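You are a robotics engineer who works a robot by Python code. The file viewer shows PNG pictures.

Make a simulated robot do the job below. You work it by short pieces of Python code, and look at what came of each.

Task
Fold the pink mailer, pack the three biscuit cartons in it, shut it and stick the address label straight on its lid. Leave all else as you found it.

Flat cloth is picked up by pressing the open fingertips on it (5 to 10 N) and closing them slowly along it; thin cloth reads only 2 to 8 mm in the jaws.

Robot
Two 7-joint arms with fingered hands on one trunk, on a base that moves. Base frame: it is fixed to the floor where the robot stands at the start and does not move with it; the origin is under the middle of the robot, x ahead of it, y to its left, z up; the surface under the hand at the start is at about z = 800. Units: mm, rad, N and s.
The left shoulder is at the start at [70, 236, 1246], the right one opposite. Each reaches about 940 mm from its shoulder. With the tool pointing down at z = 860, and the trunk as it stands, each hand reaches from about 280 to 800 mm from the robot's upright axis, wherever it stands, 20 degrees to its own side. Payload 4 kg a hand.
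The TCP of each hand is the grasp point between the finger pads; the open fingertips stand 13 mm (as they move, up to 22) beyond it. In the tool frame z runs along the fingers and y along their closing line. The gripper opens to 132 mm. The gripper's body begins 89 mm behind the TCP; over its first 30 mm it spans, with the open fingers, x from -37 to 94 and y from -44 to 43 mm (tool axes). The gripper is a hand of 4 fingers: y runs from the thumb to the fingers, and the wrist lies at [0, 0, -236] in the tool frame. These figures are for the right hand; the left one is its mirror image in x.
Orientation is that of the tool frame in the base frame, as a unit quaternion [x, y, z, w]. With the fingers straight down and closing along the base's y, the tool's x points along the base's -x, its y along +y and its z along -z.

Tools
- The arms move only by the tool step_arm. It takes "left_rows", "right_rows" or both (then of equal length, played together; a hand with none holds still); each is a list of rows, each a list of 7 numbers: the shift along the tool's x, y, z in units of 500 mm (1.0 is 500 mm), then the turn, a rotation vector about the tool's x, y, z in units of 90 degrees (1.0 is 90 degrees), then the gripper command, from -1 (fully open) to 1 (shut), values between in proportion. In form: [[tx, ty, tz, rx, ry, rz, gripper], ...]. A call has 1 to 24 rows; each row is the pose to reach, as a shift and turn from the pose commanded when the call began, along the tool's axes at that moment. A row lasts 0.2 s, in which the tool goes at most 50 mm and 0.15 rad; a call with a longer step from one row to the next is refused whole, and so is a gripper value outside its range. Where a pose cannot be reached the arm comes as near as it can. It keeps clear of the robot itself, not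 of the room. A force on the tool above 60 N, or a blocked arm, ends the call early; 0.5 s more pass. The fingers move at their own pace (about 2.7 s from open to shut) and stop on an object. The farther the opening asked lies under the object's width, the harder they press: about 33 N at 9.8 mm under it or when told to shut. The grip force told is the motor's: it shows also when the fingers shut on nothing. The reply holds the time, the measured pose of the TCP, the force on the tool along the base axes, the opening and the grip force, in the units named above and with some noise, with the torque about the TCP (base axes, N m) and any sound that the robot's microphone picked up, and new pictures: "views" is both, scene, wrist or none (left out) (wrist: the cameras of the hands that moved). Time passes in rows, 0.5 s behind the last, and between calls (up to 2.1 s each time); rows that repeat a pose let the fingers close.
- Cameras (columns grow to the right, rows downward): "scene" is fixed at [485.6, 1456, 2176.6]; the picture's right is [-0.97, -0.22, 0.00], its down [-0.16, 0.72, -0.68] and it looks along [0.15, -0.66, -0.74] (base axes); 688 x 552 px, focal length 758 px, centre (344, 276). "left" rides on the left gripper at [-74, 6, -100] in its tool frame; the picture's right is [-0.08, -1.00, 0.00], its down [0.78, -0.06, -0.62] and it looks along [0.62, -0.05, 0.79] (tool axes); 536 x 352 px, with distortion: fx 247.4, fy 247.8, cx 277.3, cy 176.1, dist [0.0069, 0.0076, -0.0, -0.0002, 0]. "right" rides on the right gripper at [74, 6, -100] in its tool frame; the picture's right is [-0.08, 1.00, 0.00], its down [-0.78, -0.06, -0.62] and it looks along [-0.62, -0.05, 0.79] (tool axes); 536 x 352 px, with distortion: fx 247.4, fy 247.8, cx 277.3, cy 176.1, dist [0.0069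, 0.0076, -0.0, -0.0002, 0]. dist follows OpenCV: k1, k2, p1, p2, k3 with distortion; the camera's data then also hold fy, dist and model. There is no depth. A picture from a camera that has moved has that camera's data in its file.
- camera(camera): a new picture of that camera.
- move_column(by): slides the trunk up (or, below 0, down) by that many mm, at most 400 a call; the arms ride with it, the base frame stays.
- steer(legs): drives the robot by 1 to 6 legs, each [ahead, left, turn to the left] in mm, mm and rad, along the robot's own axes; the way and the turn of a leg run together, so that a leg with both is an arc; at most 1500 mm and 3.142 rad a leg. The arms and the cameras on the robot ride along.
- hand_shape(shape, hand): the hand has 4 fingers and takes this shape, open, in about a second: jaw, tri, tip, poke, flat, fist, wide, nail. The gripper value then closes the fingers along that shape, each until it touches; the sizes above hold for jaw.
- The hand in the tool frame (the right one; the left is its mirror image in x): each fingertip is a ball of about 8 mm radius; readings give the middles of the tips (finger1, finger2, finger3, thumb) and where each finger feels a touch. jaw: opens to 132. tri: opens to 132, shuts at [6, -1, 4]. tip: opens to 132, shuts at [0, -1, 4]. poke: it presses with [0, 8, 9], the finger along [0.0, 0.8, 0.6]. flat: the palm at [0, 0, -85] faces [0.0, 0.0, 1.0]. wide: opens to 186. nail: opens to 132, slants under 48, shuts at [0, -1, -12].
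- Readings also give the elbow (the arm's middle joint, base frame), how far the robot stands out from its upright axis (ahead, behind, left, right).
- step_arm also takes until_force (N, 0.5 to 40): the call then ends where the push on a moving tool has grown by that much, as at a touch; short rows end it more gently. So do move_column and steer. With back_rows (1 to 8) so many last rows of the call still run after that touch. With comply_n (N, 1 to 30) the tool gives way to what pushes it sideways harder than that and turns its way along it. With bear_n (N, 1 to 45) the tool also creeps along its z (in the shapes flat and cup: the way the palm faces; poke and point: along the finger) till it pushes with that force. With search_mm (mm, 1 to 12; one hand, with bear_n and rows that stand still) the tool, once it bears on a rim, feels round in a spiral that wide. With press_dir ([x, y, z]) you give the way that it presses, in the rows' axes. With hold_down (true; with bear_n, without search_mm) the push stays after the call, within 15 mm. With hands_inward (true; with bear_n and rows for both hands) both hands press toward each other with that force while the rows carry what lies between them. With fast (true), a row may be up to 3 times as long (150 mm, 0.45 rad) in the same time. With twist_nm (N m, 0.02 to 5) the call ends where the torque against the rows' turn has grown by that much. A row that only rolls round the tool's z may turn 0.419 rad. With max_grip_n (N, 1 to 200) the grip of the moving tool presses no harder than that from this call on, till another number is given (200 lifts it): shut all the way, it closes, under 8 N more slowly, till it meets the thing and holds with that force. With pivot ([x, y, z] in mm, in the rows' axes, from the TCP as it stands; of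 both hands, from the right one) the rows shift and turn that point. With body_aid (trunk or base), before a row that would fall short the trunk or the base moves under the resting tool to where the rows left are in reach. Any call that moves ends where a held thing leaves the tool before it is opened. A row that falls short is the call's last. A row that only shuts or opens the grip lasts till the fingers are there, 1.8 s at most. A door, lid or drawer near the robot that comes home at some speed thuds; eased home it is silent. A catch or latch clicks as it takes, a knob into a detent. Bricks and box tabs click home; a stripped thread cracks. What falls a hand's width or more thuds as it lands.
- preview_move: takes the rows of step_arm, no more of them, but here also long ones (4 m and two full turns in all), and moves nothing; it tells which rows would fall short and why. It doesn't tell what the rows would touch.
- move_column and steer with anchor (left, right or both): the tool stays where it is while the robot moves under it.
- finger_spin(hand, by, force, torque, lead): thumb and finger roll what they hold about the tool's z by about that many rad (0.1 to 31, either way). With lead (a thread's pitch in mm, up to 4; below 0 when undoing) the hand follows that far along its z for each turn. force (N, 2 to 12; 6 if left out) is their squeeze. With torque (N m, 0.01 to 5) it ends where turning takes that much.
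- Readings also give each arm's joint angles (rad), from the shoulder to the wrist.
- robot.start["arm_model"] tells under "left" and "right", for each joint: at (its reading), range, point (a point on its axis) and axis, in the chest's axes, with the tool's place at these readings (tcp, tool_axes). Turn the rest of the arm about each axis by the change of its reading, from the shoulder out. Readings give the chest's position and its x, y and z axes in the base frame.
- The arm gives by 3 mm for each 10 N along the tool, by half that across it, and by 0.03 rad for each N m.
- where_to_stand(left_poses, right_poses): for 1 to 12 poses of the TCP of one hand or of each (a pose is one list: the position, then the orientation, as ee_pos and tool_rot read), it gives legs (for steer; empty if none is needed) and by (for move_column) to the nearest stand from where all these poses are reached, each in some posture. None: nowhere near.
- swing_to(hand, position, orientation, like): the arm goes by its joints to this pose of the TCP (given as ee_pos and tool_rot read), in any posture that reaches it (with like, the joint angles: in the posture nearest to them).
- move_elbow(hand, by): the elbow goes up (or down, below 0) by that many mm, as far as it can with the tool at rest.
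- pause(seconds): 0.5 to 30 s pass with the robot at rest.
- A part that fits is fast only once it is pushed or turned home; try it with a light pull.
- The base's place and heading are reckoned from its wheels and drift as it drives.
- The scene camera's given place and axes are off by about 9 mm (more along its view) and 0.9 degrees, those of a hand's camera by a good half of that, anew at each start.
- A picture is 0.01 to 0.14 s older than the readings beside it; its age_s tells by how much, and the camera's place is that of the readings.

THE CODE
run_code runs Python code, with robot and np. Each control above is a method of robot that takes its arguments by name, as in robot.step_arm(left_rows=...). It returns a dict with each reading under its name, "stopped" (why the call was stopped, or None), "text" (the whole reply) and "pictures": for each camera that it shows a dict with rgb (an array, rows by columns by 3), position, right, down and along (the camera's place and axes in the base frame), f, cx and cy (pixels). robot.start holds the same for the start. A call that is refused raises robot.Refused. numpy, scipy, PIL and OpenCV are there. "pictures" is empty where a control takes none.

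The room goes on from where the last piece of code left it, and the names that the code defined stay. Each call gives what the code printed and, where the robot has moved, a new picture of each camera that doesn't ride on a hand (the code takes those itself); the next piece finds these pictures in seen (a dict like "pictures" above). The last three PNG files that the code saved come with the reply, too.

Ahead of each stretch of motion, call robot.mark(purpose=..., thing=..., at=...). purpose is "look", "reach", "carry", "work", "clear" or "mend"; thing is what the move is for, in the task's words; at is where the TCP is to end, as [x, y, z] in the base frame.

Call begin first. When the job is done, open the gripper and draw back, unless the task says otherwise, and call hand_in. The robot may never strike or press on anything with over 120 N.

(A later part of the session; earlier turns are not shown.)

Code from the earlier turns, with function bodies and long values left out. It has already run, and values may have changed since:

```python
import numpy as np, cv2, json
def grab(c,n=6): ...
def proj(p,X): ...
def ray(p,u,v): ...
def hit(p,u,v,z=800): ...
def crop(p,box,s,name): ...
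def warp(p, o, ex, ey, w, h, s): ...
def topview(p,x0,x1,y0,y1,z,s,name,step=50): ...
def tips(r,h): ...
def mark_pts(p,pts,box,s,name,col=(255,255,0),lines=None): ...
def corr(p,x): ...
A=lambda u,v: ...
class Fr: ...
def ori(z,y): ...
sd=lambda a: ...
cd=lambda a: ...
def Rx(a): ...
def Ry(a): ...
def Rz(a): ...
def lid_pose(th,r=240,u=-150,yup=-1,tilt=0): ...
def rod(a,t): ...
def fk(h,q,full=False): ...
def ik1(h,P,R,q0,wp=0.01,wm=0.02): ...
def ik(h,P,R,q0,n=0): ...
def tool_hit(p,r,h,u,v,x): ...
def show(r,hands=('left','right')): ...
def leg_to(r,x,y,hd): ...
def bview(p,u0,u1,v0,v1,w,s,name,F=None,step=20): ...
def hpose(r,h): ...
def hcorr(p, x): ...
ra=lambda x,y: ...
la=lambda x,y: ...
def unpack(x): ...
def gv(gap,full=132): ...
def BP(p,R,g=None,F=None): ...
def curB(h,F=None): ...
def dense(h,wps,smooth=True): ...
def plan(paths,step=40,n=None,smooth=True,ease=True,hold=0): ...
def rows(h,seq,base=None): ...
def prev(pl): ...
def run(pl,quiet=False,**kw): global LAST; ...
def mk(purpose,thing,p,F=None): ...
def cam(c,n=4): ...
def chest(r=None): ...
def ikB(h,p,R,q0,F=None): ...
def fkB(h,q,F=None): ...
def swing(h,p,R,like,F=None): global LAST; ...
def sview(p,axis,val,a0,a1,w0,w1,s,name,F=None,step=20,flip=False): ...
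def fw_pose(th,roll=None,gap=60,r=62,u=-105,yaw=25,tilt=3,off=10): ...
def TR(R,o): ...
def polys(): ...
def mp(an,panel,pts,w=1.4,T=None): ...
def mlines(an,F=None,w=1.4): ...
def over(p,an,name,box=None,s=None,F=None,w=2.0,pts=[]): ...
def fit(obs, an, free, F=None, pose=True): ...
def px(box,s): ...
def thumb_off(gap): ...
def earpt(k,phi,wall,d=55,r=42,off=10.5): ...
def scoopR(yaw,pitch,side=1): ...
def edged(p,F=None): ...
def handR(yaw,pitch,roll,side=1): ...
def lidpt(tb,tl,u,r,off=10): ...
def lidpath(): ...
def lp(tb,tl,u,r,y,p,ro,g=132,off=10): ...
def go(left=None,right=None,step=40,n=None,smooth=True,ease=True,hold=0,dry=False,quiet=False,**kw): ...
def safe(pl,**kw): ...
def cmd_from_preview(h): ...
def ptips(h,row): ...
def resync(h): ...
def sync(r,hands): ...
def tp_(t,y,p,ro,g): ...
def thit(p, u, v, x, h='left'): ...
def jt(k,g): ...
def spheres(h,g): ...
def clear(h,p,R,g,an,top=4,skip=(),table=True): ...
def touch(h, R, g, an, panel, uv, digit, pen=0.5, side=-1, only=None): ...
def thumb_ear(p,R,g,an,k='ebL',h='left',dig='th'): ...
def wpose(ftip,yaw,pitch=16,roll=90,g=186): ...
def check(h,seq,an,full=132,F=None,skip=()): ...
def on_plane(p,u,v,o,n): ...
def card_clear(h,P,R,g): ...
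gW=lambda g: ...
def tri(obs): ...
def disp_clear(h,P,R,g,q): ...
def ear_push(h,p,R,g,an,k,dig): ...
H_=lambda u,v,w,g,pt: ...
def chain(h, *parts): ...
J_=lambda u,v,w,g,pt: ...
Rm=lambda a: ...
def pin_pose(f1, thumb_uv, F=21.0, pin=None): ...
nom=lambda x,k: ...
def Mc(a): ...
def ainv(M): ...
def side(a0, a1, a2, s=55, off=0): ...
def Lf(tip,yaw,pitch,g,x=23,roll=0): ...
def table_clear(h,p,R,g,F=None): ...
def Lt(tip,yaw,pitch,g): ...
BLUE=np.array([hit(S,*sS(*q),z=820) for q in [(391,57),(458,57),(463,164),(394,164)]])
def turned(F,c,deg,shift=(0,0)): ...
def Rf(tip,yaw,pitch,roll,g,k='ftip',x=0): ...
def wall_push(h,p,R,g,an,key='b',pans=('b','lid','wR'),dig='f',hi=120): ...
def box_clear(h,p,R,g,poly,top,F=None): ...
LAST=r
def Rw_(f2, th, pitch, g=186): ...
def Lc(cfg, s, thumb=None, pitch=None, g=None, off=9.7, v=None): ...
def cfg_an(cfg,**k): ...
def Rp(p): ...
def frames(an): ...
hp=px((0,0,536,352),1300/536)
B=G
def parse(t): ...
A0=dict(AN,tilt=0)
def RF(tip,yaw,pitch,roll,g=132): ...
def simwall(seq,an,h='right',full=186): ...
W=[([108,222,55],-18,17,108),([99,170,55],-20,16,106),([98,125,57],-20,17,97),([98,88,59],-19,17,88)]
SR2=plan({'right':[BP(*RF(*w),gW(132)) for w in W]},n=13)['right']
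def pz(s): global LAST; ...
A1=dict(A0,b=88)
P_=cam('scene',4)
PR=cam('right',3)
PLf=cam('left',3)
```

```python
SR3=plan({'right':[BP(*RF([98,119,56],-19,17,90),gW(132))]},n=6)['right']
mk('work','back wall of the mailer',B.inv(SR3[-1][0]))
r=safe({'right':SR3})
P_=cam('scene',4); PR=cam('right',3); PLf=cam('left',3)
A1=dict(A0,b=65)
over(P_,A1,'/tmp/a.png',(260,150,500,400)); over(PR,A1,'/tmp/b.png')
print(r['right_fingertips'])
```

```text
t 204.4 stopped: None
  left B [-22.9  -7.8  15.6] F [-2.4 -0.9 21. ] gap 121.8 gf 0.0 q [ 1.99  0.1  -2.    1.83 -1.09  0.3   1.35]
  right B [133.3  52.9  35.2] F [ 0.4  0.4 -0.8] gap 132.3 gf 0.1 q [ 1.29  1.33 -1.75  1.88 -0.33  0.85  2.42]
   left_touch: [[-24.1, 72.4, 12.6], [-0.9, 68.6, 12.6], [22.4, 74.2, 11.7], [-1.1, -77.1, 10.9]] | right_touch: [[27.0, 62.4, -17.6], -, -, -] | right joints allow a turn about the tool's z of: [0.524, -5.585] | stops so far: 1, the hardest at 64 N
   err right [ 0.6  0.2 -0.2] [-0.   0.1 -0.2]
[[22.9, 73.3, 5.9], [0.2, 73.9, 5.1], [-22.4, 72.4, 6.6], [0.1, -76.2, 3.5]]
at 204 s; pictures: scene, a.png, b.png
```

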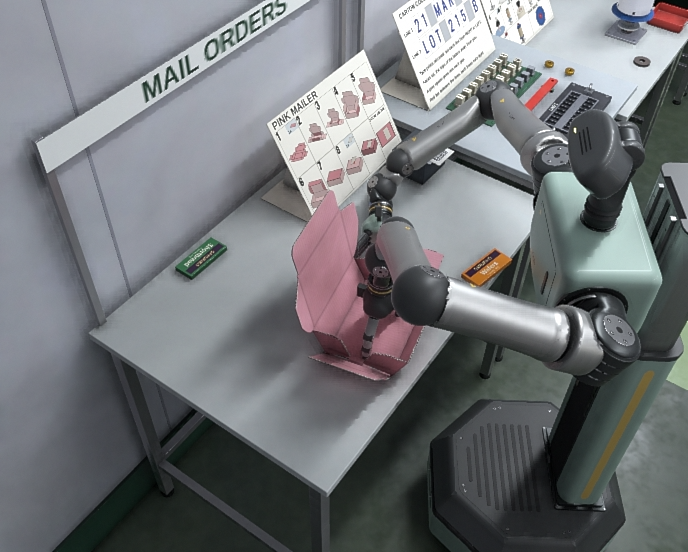

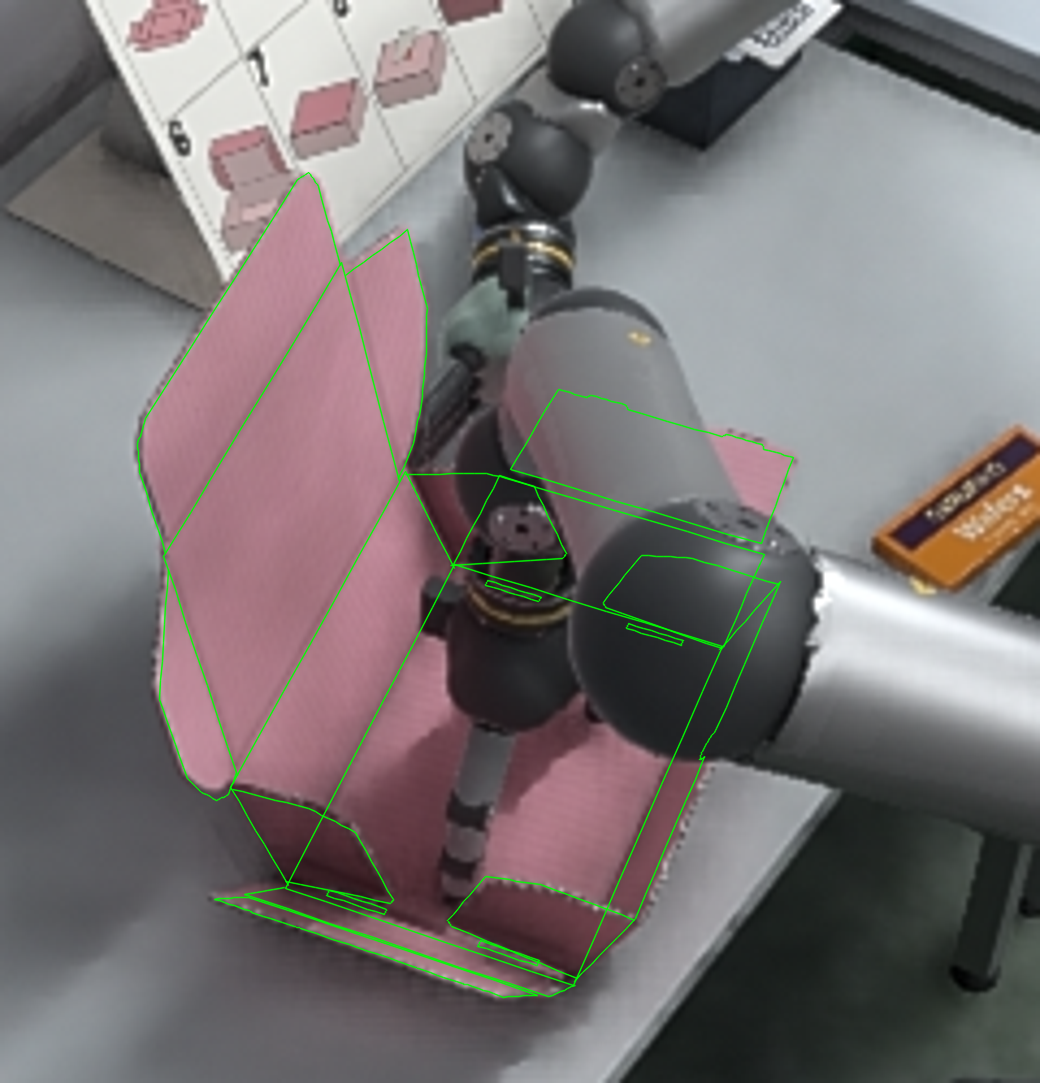

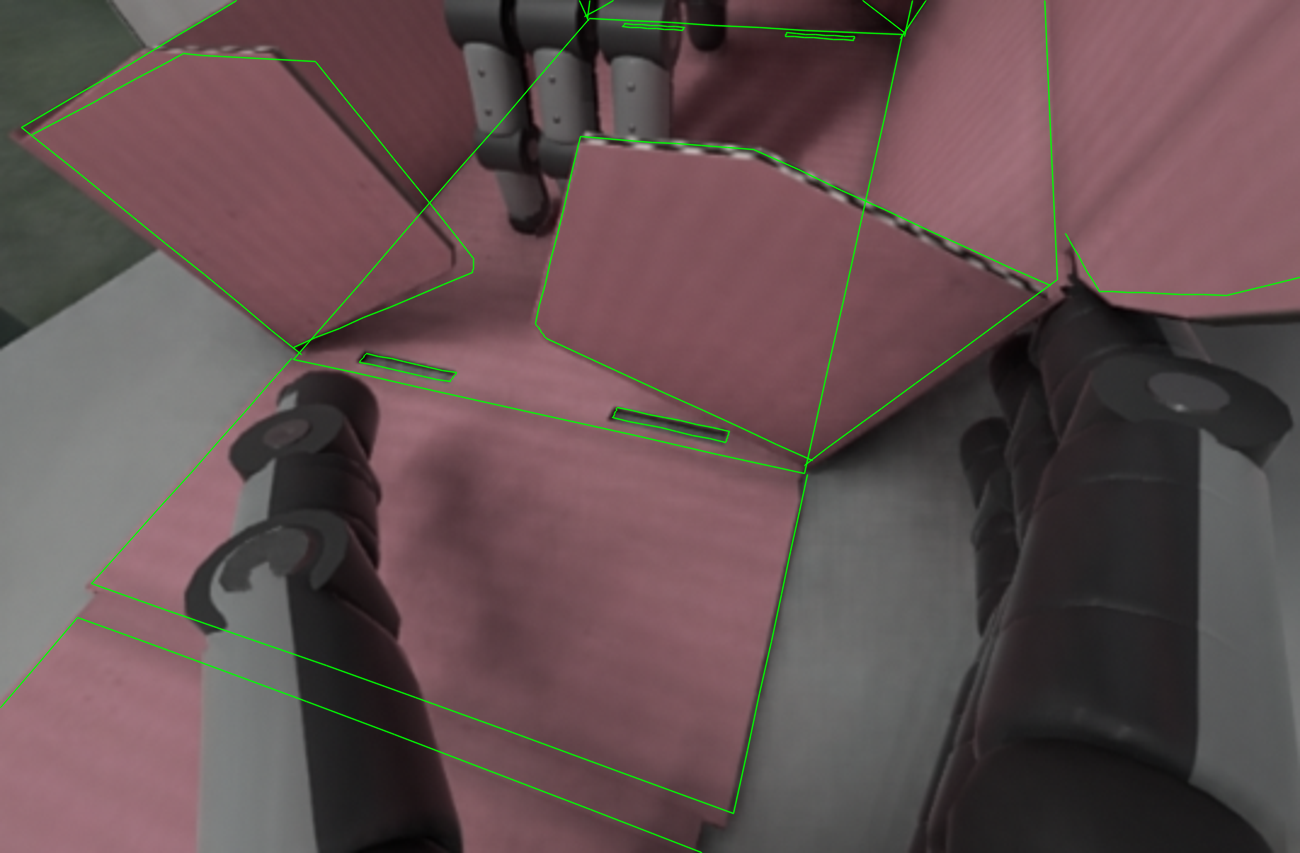

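```python
sp_=px((260,150,500,400),1036/240)
obs=[(PR,'base',(116.4,-53),hp(362,358)),(PR,'base',(116.4,-31),hp(453,377)),(PR,'base',(116.4,31),hp(612,413)),(PR,'base',(116.4,53),hp(726,436)),
(PR,'efR',(194.3,-136),hp(274,50)),(PR,'efR',(169.8,-147.8),hp(150,47)),(PR,'efR',(194.3,-86),hp(456,252)),(PR,'f',(119.8,-152.8),hp(14,134)),
(PR,'ebR',(194.3,136),hp(585,136)),(PR,'ebR',(169.8,147.8),hp(757,152)),(PR,'ebR',(194.3,86),hp(536,322)),(PR,'wR',(133,162),hp(1105,303)),(PR,'wR',(150,177),hp(1215,320)),
(P_,'lid',(-111.5,307.4),sp_(165,550)),(P_,'lid',(111.5,307.4),sp_(340,266)),(P_,'wR',(177.3,277.7),sp_(405,231)),(P_,'wL',(-177.3,277.7),sp_(155,682)),
(P_,'b',(-119.8,152.8),sp_(232,786)),(P_,'iL',(-276.9,72.8),sp_(212,896)),(P_,'f',(-119.8,-152.8),sp_(638,918)),(P_,'efL',(-194.3,-136),sp_(487,877)),(P_,'ebL',(-194.3,136),sp_(358,830))]
G,a=fit(obs,dict(A0,b=66),['b','f','lid','wL','wR','oL','efL','ebL','ebR','efR'])
B=G; AN=a
over(PR,AN,'/tmp/b.png'); over(PLf,AN,'/tmp/c.png')
def RT(t,yaw,pitch,roll,g): return Rf(t,yaw,pitch,roll,g,k='ttip')
def wall_of(p,R,g,an,h='right'):
    b=50
    while b<100:
        c=[x for x in clear(h,p,R,g,dict(an,b=b),20) if x[1] in('b','lid','ebR') and x[2][0]=='f']
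        if not c or c[0][0]>=0: break
        b+=1
    f=60
    while f<100:
        c=[x for x in clear(h,p,R,g,dict(an,b=b,f=f),20) if x[1] in('efR','f') and x[2][:2]=='th']
        if not c or c[0][0]>=0: break
        f+=1
    return b,f,clear(h,p,R,g,dict(an,b=b,f=f),5)
MP=[([142,-45,80],-13,14,103,148),([112,-74,102],-2,11,104,160),([99,-76,90],2,10,101,160),([99,-52,86],2,10,100,142),([99,-34,77.5],2,10,98,126)]
for t,y,p_,r_,g in MP:
    p,R=RT(t,y,p_,r_,g); print(p.round(0),'f2',(p+R@np.r_[0,jt('ftip',g)]).round(0),wall_of(p,R,g,AN))
```

```text
res [ 4.9  1.5 -7.1 -0.6  7.4  2.8 -7.7  0.6  0.5 -0.2 -0.2  0.8 -0.6 -0.3
 -0.  -0.4 -0.3 -0.3  0.8  0.2 -0.7 -0.2 -2.2  0.9  2.  -3.  -0.5 -0.1
  0.9 -1.7  1.6 -0.9  0.1  2.3 -1.5 -1.5 -1.1 -0.3 -0.4  0.1  0.4  0.1
 -2.3 -1.7]
shift [1.1 1.  0. ] turn -0.56 {'b': 64.1, 'f': 64.4, 'lid': 13.4, 'wL': 16.5, 'wR': 5.5, 'oL': 47.8, 'efL': 76.8, 'ebL': 79.6, 'ebR': 88.5, 'efR': 103.0}
[126.  35.  61.] f2 [113. 113.  43.] (68, 60, [(-0.3, 'wR', 'f1mid'), (1.0, 'b', 'f1dist'), (1.7, 'lid', 'f1tip'), (3.1, 'ebR', 'f1dist'), (13.4, 'table', 'f3tip')])
[107.  12.  80.] f2 [112.  97.  60.] (86, 60, [(-4.6, 'wR', 'f1pip'), (0.3, 'b', 'f3dist'), (0.5, 'ebR', 'f3dist'), (7.9, 'efR', 'thtip'), (8.5, 'lid', 'f1dist')])
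[99. 11. 72.] f2 [108.  97.  56.] (89, 64, [(-4.2, 'wR', 'f1pip'), (0.0, 'efR', 'thdist'), (0.1, 'b', 'f3dist'), (1.3, 'ebR', 'f3dist'), (9.3, 'lid', 'f1dist')])
[104.  27.  72.] f2 [108. 105.  58.] (78, 78, [(-7.0, 'wR', 'f1mid'), (0.0, 'efR', 'thdist'), (0.9, 'b', 'f2dist'), (1.0, 'ebR', 'f2dip'), (3.0, 'lid', 'f1dist')])
[107.  38.  68.] f2 [106. 108.  58.] (74, 91, [(-5.4, 'wR', 'f1mid'), (0.4, 'efR', 'thdist'), (1.2, 'lid', 'f1dist'), (1.4, 'b', 'f2dist'), (2.0, 'ebR', 'f2dip')])
at 204 s; pictures: b.png, c.png
```

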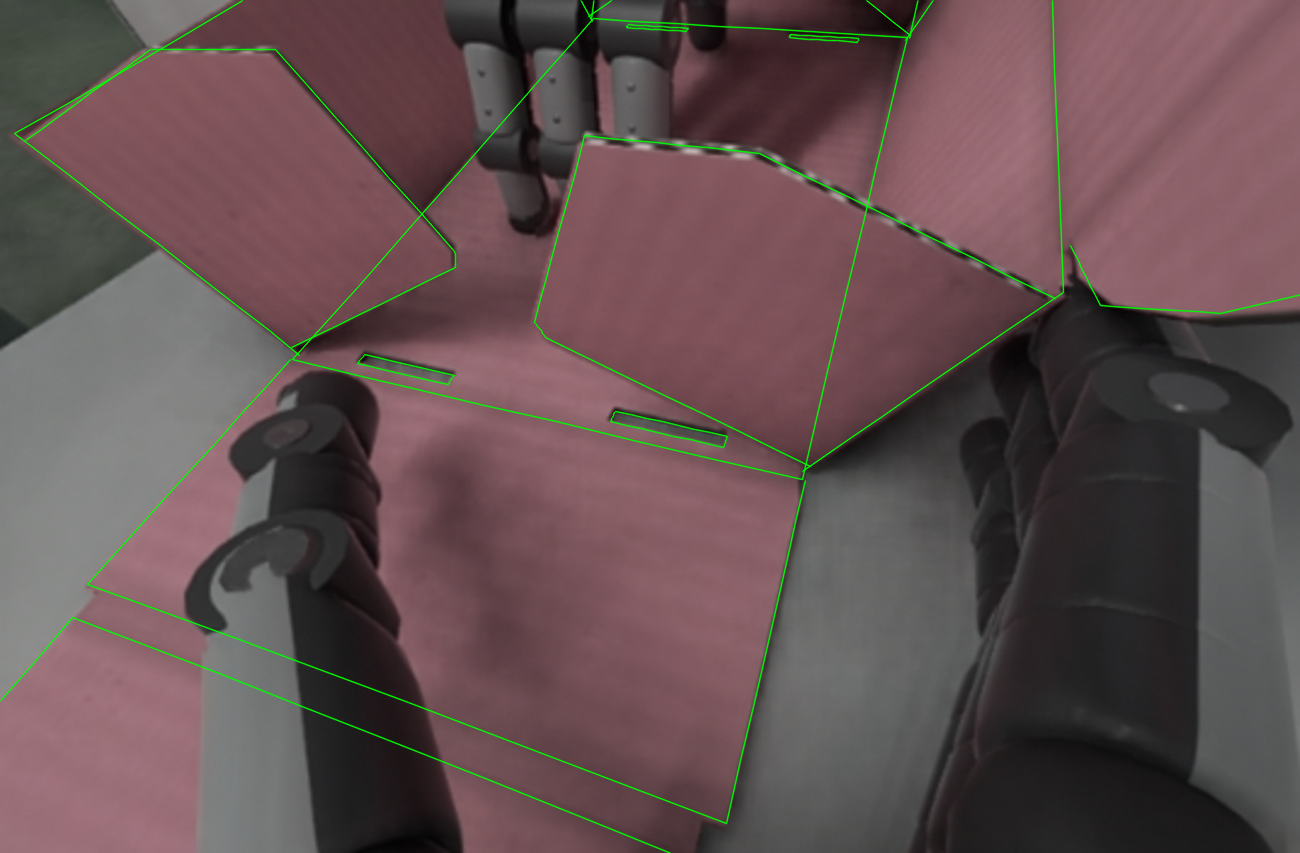

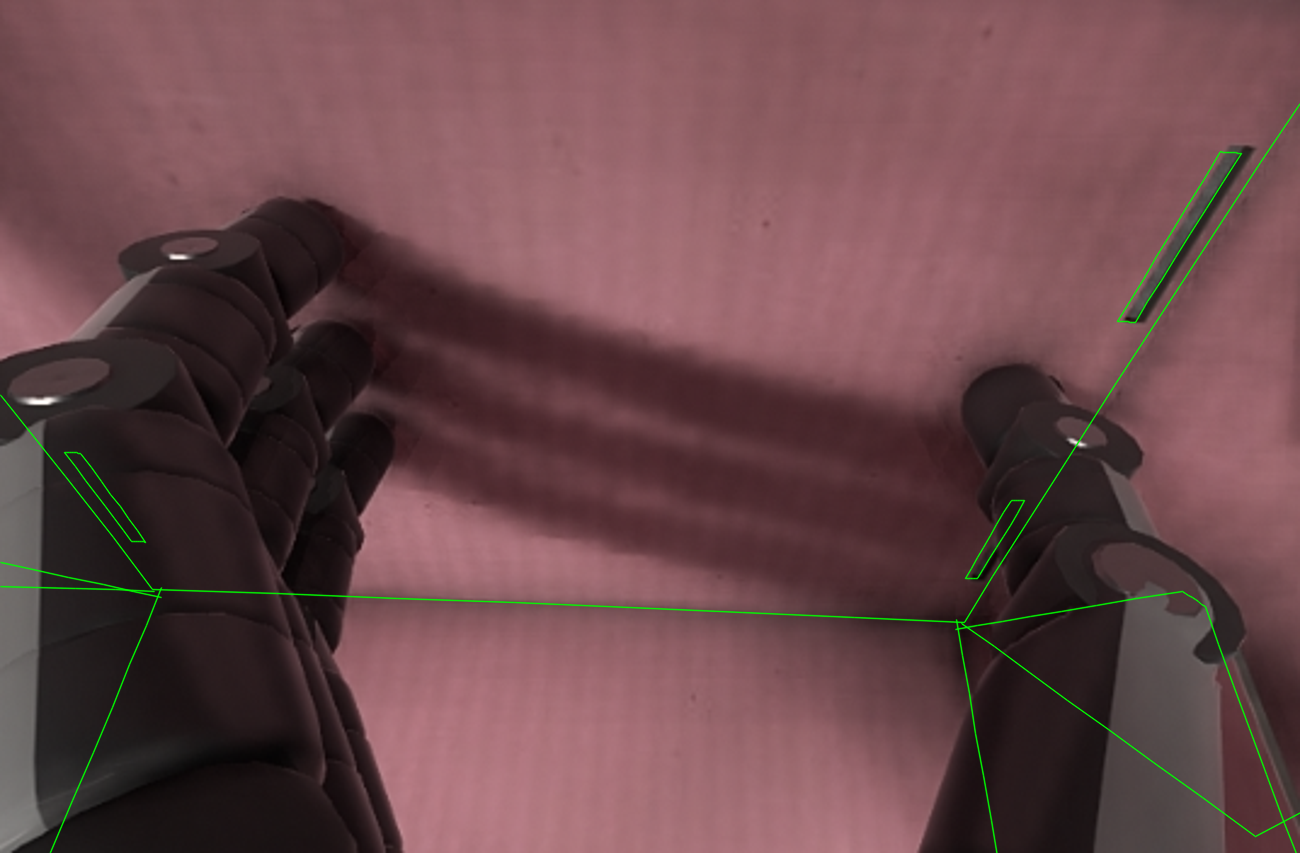

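```python
print([np.round(x,1).tolist() for x in polys()['base']][1:2])
MP=[([142,-42,82],-13,12,106,146),([114,-73,103],-3,8,108,160),([99,-76,91],1,7,104,160),([99,-52,86],0,7,103,143),([99,-34,77.5],0,7,101,127)]
for t,y,p_,r_,g in MP:
    p,R=RT(t,y,p_,r_,g); print(p.round(0),'f2',(p+R@np.r_[0,jt('ftip',g)]).round(0),wall_of(p,R,g,AN),box_clear('right',p,R,g,BLUE,21))
wm=[BP(*RT(t,y,p_,r_,g),gW(g)) for t,y,p_,r_,g in MP]
SM=chain('right',(wm[:3],7),(wm[3:],6))
for p,R,g in SM:
    pb,Rb,gp=B.inv(p),B.R.T@R,(1-g)/2*186
    print((pb+Rb@np.r_[0,jt('ttip',gp)]).round(0),round(gp),wall_of(pb,Rb,gp,AN))
prev({'right':SM});
```

```text
[[[114.6, 25.8], [118.2, 25.8], [118.2, 57.8], [114.6, 57.8], [114.6, 25.8]]]
[128.  36.  60.] f2 [114. 113.  38.] (66, 60, [(1.1, 'b', 'f1dist'), (2.6, 'ebR', 'f1dist'), (3.3, 'wR', 'f1mid'), (3.4, 'lid', 'f1tip'), (7.7, 'table', 'f3tip')]) 34
[107.  11.  75.] f2 [110.  95.  49.] (95, 60, [(0.1, 'b', 'f3dist'), (0.9, 'ebR', 'f3dist'), (6.2, 'wR', 'cam'), (9.1, 'efR', 'thtip'), (17.4, 'base', 'f3tip')]) 56
[97. 10. 69.] f2 [105.  95.  48.] (97, 64, [(-1.9, 'wR', 'cam'), (0.0, 'b', 'f3dip'), (0.2, 'ebR', 'f3dip'), (0.3, 'efR', 'thdist'), (16.0, 'lid', 'f1dip')]) 60
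[101.  27.  68.] f2 [102. 104.  50.] (79, 79, [(-1.8, 'wR', 'f1mid'), (0.1, 'efR', 'thdist'), (0.5, 'b', 'f2dip'), (1.4, 'ebR', 'f3dip'), (4.2, 'lid', 'f1dip')]) 45
[105.  38.  64.] f2 [101. 108.  50.] (73, 92, [(-1.9, 'wR', 'f1mid'), (0.5, 'efR', 'thdist'), (0.7, 'b', 'f1dip'), (1.4, 'lid', 'f1dist'), (2.2, 'ebR', 'f2dip')]) 35
[151. -24.  46.] 136 (62, 60, [(1.1, 'b', 'f1dip'), (1.9, 'lid', 'f1dist'), (2.4, 'wR', 'f1mid'), (3.0, 'ebR', 'f1dip'), (4.8, 'table', 'f3tip')])
[149. -30.  59.] 139 (62, 60, [(0.7, 'b', 'f1dip'), (1.3, 'lid', 'f1dist'), (1.8, 'wR', 'f1mid'), (2.2, 'ebR', 'f1dip'), (5.8, 'table', 'f3tip')])
[145. -37.  72.] 143 (63, 60, [(0.1, 'b', 'f1dist'), (1.3, 'wR', 'f1mid'), (1.4, 'lid', 'f1dist'), (1.5, 'ebR', 'f1dip'), (6.8, 'table', 'f3tip')])
[140. -45.  84.] 147 (67, 60, [(0.9, 'b', 'f1dist'), (2.3, 'ebR', 'f1dist'), (3.0, 'lid', 'f1tip'), (3.2, 'wR', 'f1mid'), (9.0, 'table', 'f3tip')])
[128. -61.  96.] 154 (76, 60, [(0.1, 'b', 'f1dist'), (0.5, 'wR', 'f1mid'), (1.0, 'ebR', 'f2dist'), (2.2, 'lid', 'f1tip'), (13.3, 'efR', 'thtip')])
[113. -73. 103.] 160 (95, 60, [(-0.0, 'b', 'f3dist'), (0.9, 'ebR', 'f3dist'), (5.8, 'wR', 'cam'), (8.7, 'efR', 'thtip'), (17.6, 'base', 'f3tip')])
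[ 99. -76.  91.] 160 (97, 64, [(-1.9, 'wR', 'cam'), (0.0, 'b', 'f3dip'), (0.2, 'ebR', 'f3dip'), (0.3, 'efR', 'thdist'), (16.0, 'lid', 'f1dip')])
[ 99. -69.  90.] 155 (92, 69, [(0.3, 'b', 'f3dip'), (0.4, 'efR', 'thdist'), (0.6, 'wR', 'cam'), (0.7, 'ebR', 'f3dip'), (12.7, 'lid', 'f1dip')])
[ 99. -62.  88.] 150 (86, 73, [(-0.0, 'efR', 'thdist'), (0.2, 'b', 'f3dip'), (0.7, 'ebR', 'f3dip'), (1.8, 'wR', 'f1mid'), (8.3, 'lid', 'f1dip')])
[ 99. -55.  87.] 145 (80, 78, [(-1.9, 'wR', 'f1mid'), (-0.0, 'b', 'f3dip'), (0.5, 'ebR', 'f3dip'), (0.6, 'efR', 'thdist'), (4.2, 'lid', 'f1dip')])
[ 99. -48.  85.] 140 (78, 82, [(-1.9, 'wR', 'f1mid'), (0.4, 'efR', 'thdist'), (0.7, 'b', 'f2dip'), (1.9, 'ebR', 'f2dip'), (4.0, 'lid', 'f1dip')])
[ 98. -41.  81.] 133 (75, 87, [(-2.9, 'wR', 'f1mid'), (0.0, 'b', 'f2dip'), (0.3, 'efR', 'thdist'), (1.3, 'ebR', 'f2dip'), (2.2, 'lid', 'f1dist')])
[ 99. -34.  78.] 127 (73, 92, [(-1.9, 'wR', 'f1mid'), (0.5, 'efR', 'thdist'), (0.7, 'b', 'f1dip'), (1.4, 'lid', 'f1dist'), (2.2, 'ebR', 'f2dip')])
PREVIEW every row is in reach
right fingertips at the last pose, as now bent (base frame): [[734.0, 229.0, 872.0], [730.0, 226.0, 850.0], [725.0, 225.0, 827.0], [586.0, 255.0, 878.0]]
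at 204 s; pictures: scene
```

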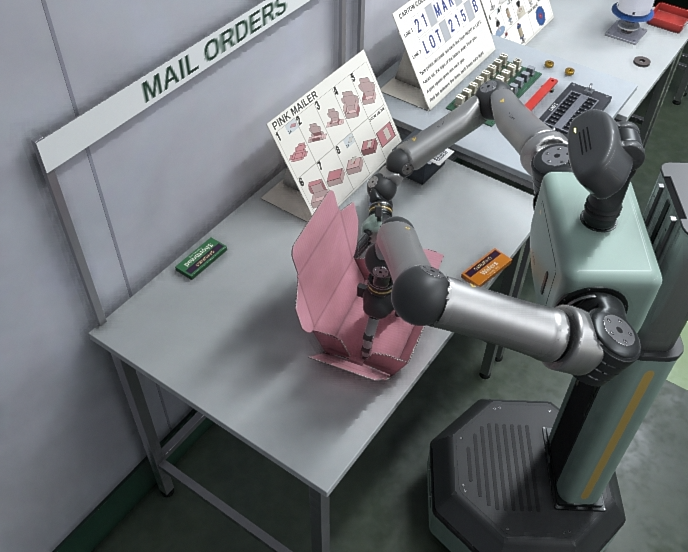

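```python
MP=[([142,-42,82],-13,12,106,146),([115,-66,102],-3,8,106,158),([99,-70,92],0,7,103,158),([99,-51,86],0,7,101.5,158),([99,-33,78],0,7,99.5,158)]
wm=[BP(*RT(t,y,p_,r_,g),gW(g)) for t,y,p_,r_,g in MP]
SM=chain('right',(wm[:3],7),(wm[3:],6))
for p,R,g in SM[3:]:
    pb,Rb,gp=B.inv(p),B.R.T@R,(1-g)/2*186
    print((pb+Rb@np.r_[0,jt('ttip',gp)]).round(0),round(gp),wall_of(pb,Rb,gp,AN)[:2])
mk('work','front wall of the mailer',B.inv(SM[-1][0]))
r=safe({'right':SM})
print(B.inv(tips(r,'right')).round(1),r['right_fingertips'])
P_=cam('scene',4); PR=cam('right',3)
A1=dict(AN,f=90,b=60)
over(P_,A1,'/tmp/a.png',(260,150,500,400)); over(PR,A1,'/tmp/b.png')
```

```text
[142. -42.  82.] 146 (66, 60)
[132. -54.  93.] 152 (72, 60)
[118. -65. 102.] 157 (79, 60)
[ 99. -70.  92.] 158 (90, 66)
[ 99. -64.  90.] 158 (79, 71)
[ 99. -58.  88.] 158 (73, 75)
[ 99. -51.  86.] 158 (67, 80)
[ 99. -45.  84.] 158 (63, 84)
[ 99. -39.  81.] 158 (59, 88)
[ 99. -33.  78.] 158 (55, 91)
t 207.5 stopped: None
  left B [-24.2  -9.1  15.5] F [-2.  -0.3 19.7] gap 121.8 gf 0.1 q [ 1.99  0.1  -2.    1.83 -1.09  0.3   1.35]
  right B [96.6 51.5 63.6] F [ 0.4 -0.6  0.3] gap 160.0 gf 5.2 q [ 1.06  1.41 -1.71  2.09  0.16  0.53  2.8 ]
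   left_touch: [[-25.0, 73.6, 11.8], [-1.2, 73.6, 11.6], [21.8, 73.3, 11.7], [-1.4, -77.6, 12.2]] | right_touch: [[29.1, 61.2, -49.1], -, -, [-8.2, -85.6, -11.2]] | right joints allow a turn about the tool's z of: [0.175, -5.76] | stops so far: 1, the hardest at 64 N
   err right [ 1.3 -2.   0.6] [-0.7  0.4 -0.1]
[[ 97.6 140.4  71.1]
 [101.2 136.2  48.7]
 [102.8 132.5  26.4]
 [100.1 -35.9  79. ]] [[23.0, 86.1, -1.9], [0.0, 86.0, -2.9], [-22.7, 86.4, -1.9], [-0.9, -88.7, -5.3]]
at 208 s; pictures: scene, a.png, b.png
```

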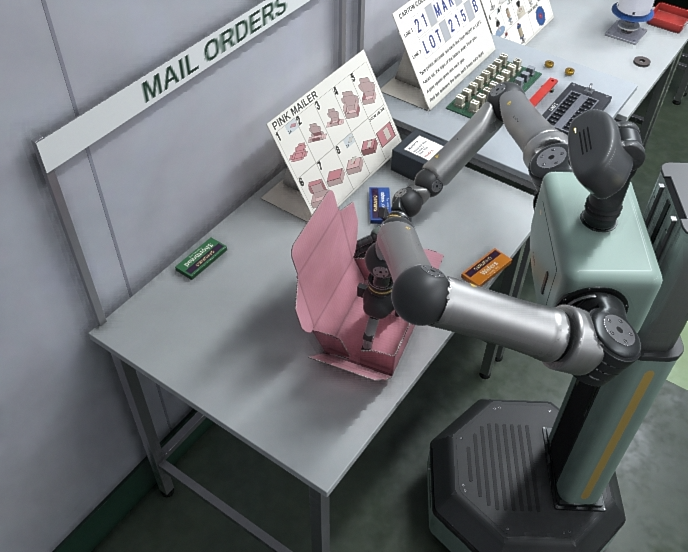

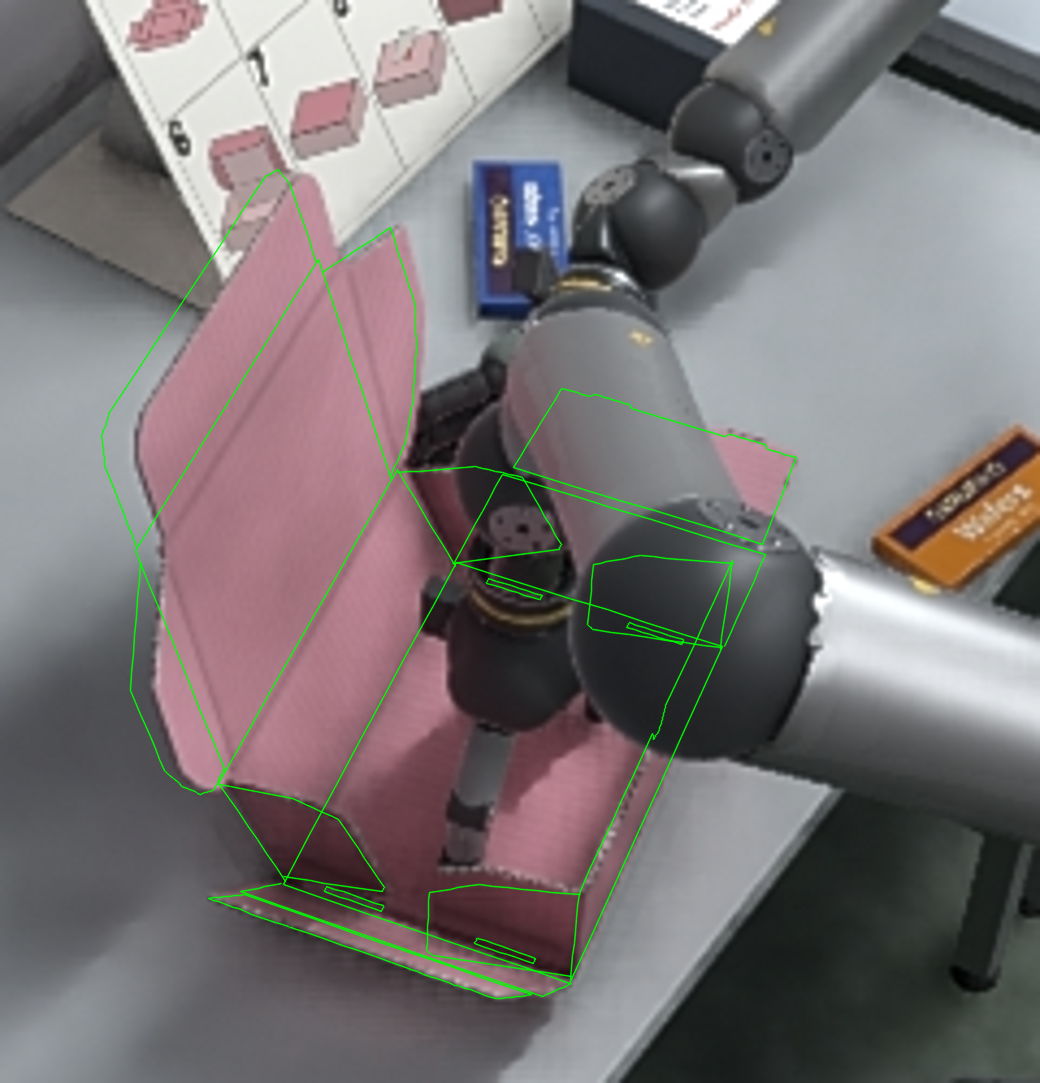

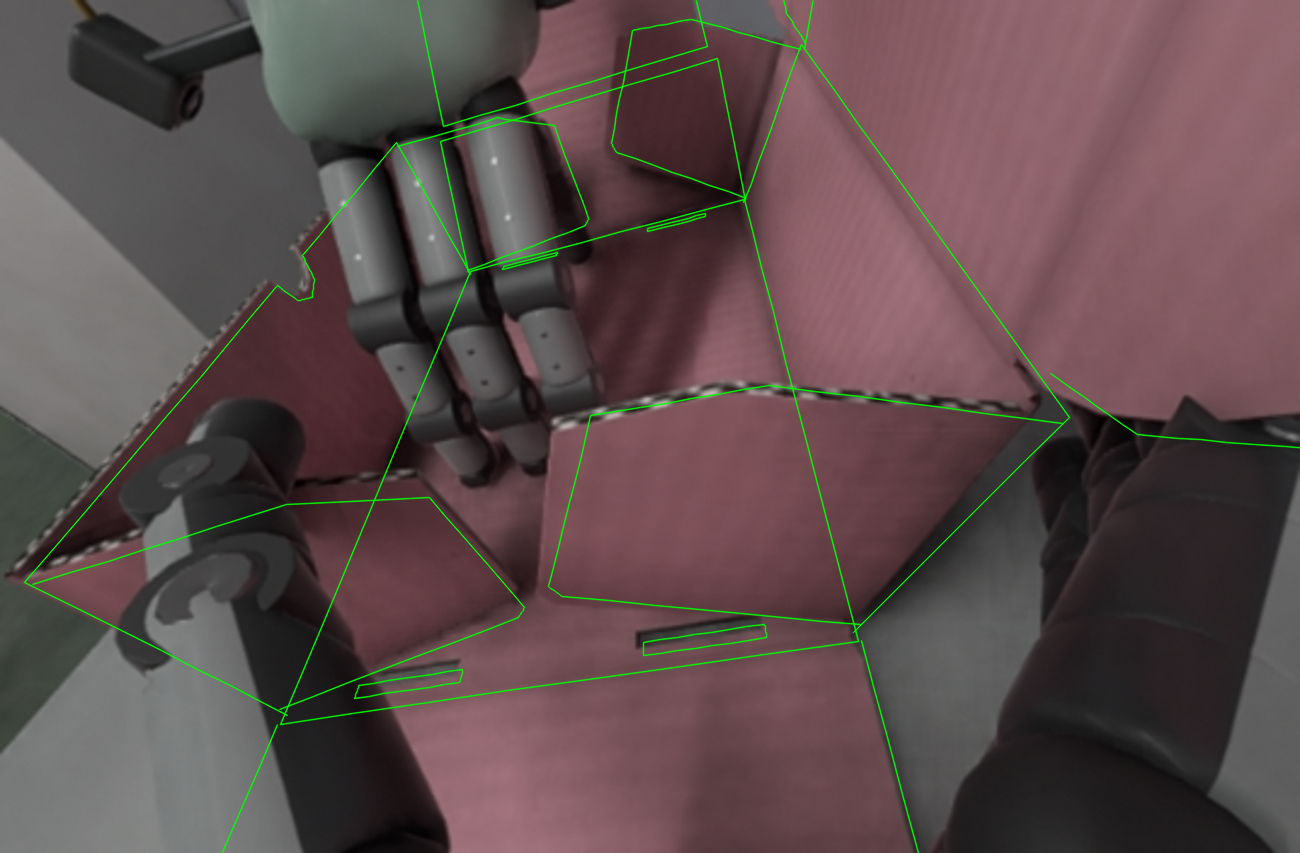

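```python
PLf=cam('left',3)
obs=[(PR,'base',(116.4,-25.8),hp(460,666)),(PR,'base',(116.4,25.8),hp(637,640)),(PR,'base',(116.4,57.8),hp(758,623)),
(PR,'efR',(194.3,-136),hp(418,473)),(PR,'efR',(194.3,-86),hp(520,592)),(PR,'f',(119.8,-152.8),hp(10,573)),
(PR,'ebR',(194.3,136),hp(553,424)),(PR,'ebR',(169.8,147.8),hp(738,386)),(PR,'ebR',(194.3,86),hp(538,588)),(PR,'b',(119.8,152.8),hp(1036,405)),
(PR,'f',(10,-152.8),hp(267,285)),(PR,'ebL',(-194.3,136),hp(622,38)),
(PLf,'base',(-116.4,-57.8),hp(1242,147)),(PLf,'base',(-116.4,-25.8),hp(1135,322)),
(P_,'lid',(-111.5,307.4),sp_(163,550)),(P_,'lid',(111.5,307.4),sp_(337,266)),(P_,'wR',(177.3,277.7),sp_(403,228)),(P_,'wL',(-177.3,277.7),sp_(152,684)),
(P_,'b',(-119.8,152.8),sp_(230,786)),(P_,'iL',(-276.9,72.8),sp_(212,896)),(P_,'f',(-119.8,-152.8),sp_(582,888)),(P_,'efL',(-194.3,-136),sp_(438,868))]
G,a=fit(obs,dict(AN,b=63,f=89),['b','f','lid','wL','wR','oL','efL','ebL','ebR','efR'])
B=G; AN=a
over(PR,AN,'/tmp/b.png'); over(PLf,AN,'/tmp/c.png')
print(B.inv(tips(r,'right')).round(1)); p,R=curB('right'); print(p.round(1),(p+R@np.r_[0,jt('ttip',158)]).round(1))
```

```text
res [-0.5  1.3  0.7  1.   0.7  0.7 -2.   1.6 -1.6 -1.6  2.7  1.1  3.5 -0.1
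 -2.7  0.9  1.1  0.3 -0.2  1.   1.5 -0.3  0.1  0.1  0.9  0.3  0.5 -1.5
 -1.3  0.5  0.6 -1.1 -0.   0.1  0.2  2.3 -1.6 -0.9 -1.  -0.3 -0.2  1.5
 -0.  -0. ]
shift [-1.9 -0.9  0. ] turn -0.11 {'b': 63.0, 'f': 88.1, 'lid': 14.0, 'wL': 17.5, 'wR': 2.4, 'oL': 48.3, 'efL': 87.6, 'ebL': 81.2, 'ebR': 88.5, 'efR': 105.3}
[[ 99.2 141.5  71.1]
 [102.8 137.3  48.7]
 [104.4 133.7  26.4]
 [102.1 -34.8  79. ]]
[97.  54.7 63. ] [100.9 -31.9  78. ]
at 208 s; pictures: b.png, c.png
```

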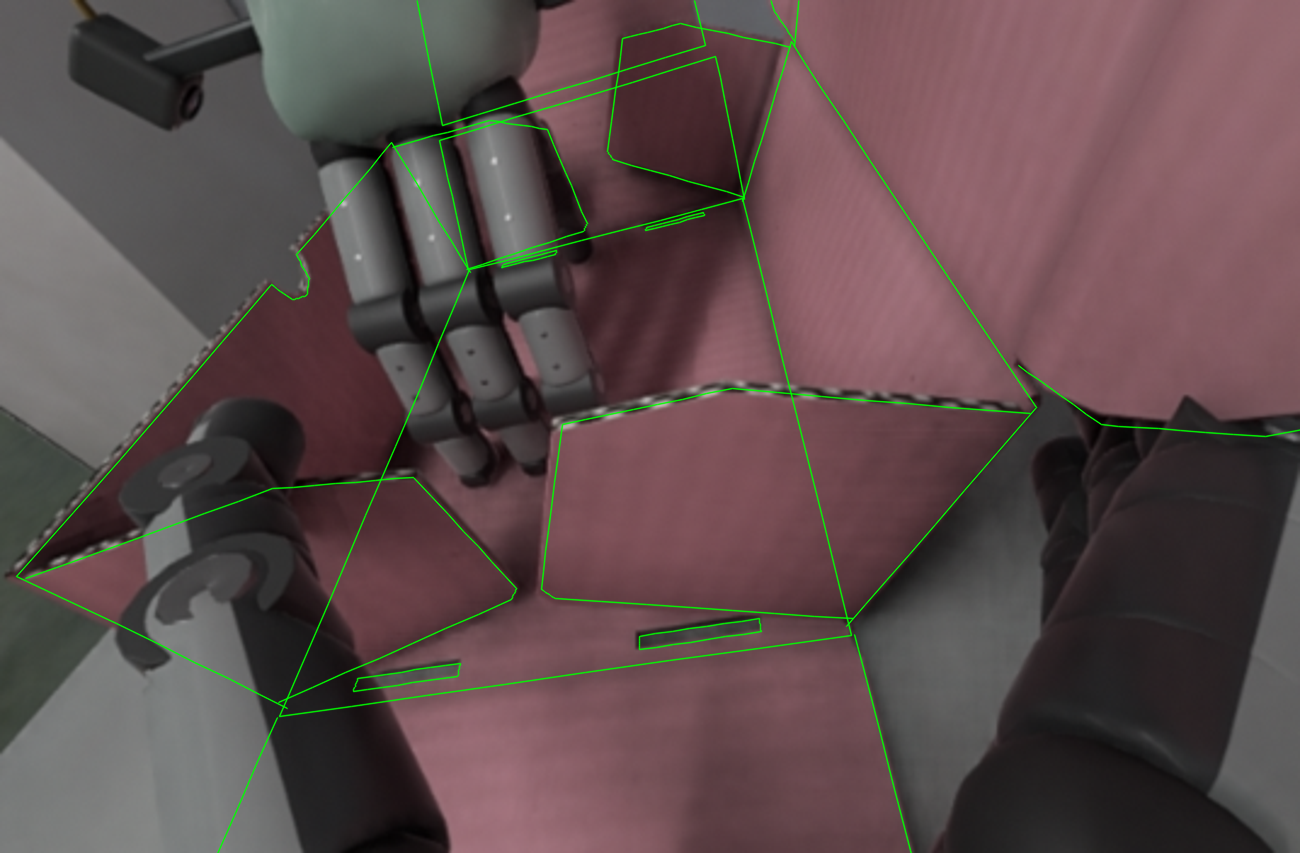

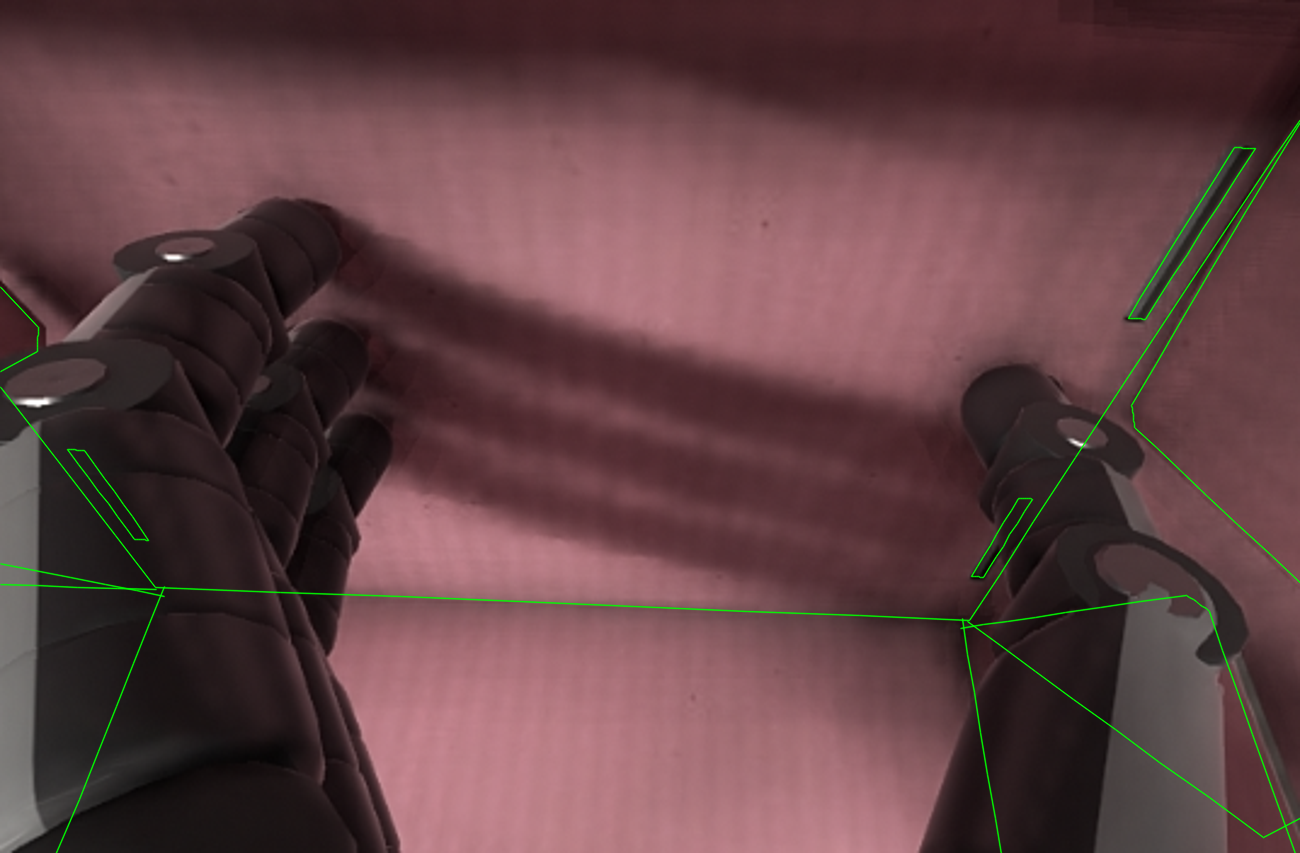

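```python
wps=[BP(*RT([101,-32.5,76],0,7,100,146),gW(146)),BP(*RT([101,-33,74],0,7,101,126),gW(126))]
SM=plan({'right':wps},n=7,ease=False)['right']
p,R=RT([101,-33,77.5],0,7,100,126); print(wall_of(p,R,126,AN))
mk('work','back wall of the mailer',B.inv(SM[-1][0]))
r=safe({'right':SM+[SM[-1]]*2})
print(B.inv(tips(r,'right')).round(1),r['right_fingertips'])
P_=cam('scene',4); PR=cam('right',3)
A1=dict(AN,f=91,b=72)
over(P_,A1,'/tmp/a.png',(260,150,500,400)); over(PR,A1,'/tmp/b.png')
```

```text
(72, 91, [(-4.2, 'wR', 'f1mid'), (0.2, 'efR', 'thdist'), (0.2, 'lid', 'f1dist'), (0.5, 'b', 'f2dip'), (1.4, 'ebR', 'f2dip')])
t 209.8 stopped: None
  left B [-22.1  -8.2  15.6] F [-1.6 -0.8 20.3] gap 121.9 gf 0.1 q [ 1.99  0.1  -2.    1.83 -1.09  0.3   1.35]
  right B [106.9  39.7  62. ] F [-0.6  3.9  3.3] gap 120.3 gf 3.7 q [ 1.04  1.45 -1.72  2.13  0.17  0.52  2.79]
   left_mean force: [-0.06, 2.83, 20.22] | left_touch: [[-24.0, 73.9, 11.1], [-1.1, 70.2, 12.3], [22.0, 74.1, 12.0], [0.2, -76.9, 11.9]] | right_mean force: [2.69, -0.76, 3.57] | right_touch: [[23.4, 59.2, -17.2], -, -, [-7.1, -59.4, -2.1]] | right joints allow a turn about the tool's z of: [0.175, -5.76] | stops so far: 1, the hardest at 64 N
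   err right [0.3 1.1 1.3] [-0.3  0.2  0. ]
[[ 98.8 109.2  70.7]
 [102.2 104.6  48.3]
 [102.6 101.4  26. ]
 [ 98.1 -15.8  72.5]] [[23.0, 66.3, 7.0], [-0.1, 66.2, 6.2], [-22.5, 67.4, 8.5], [0.4, -56.7, 7.6]]
at 210 s; pictures: scene, a.png, b.png
```

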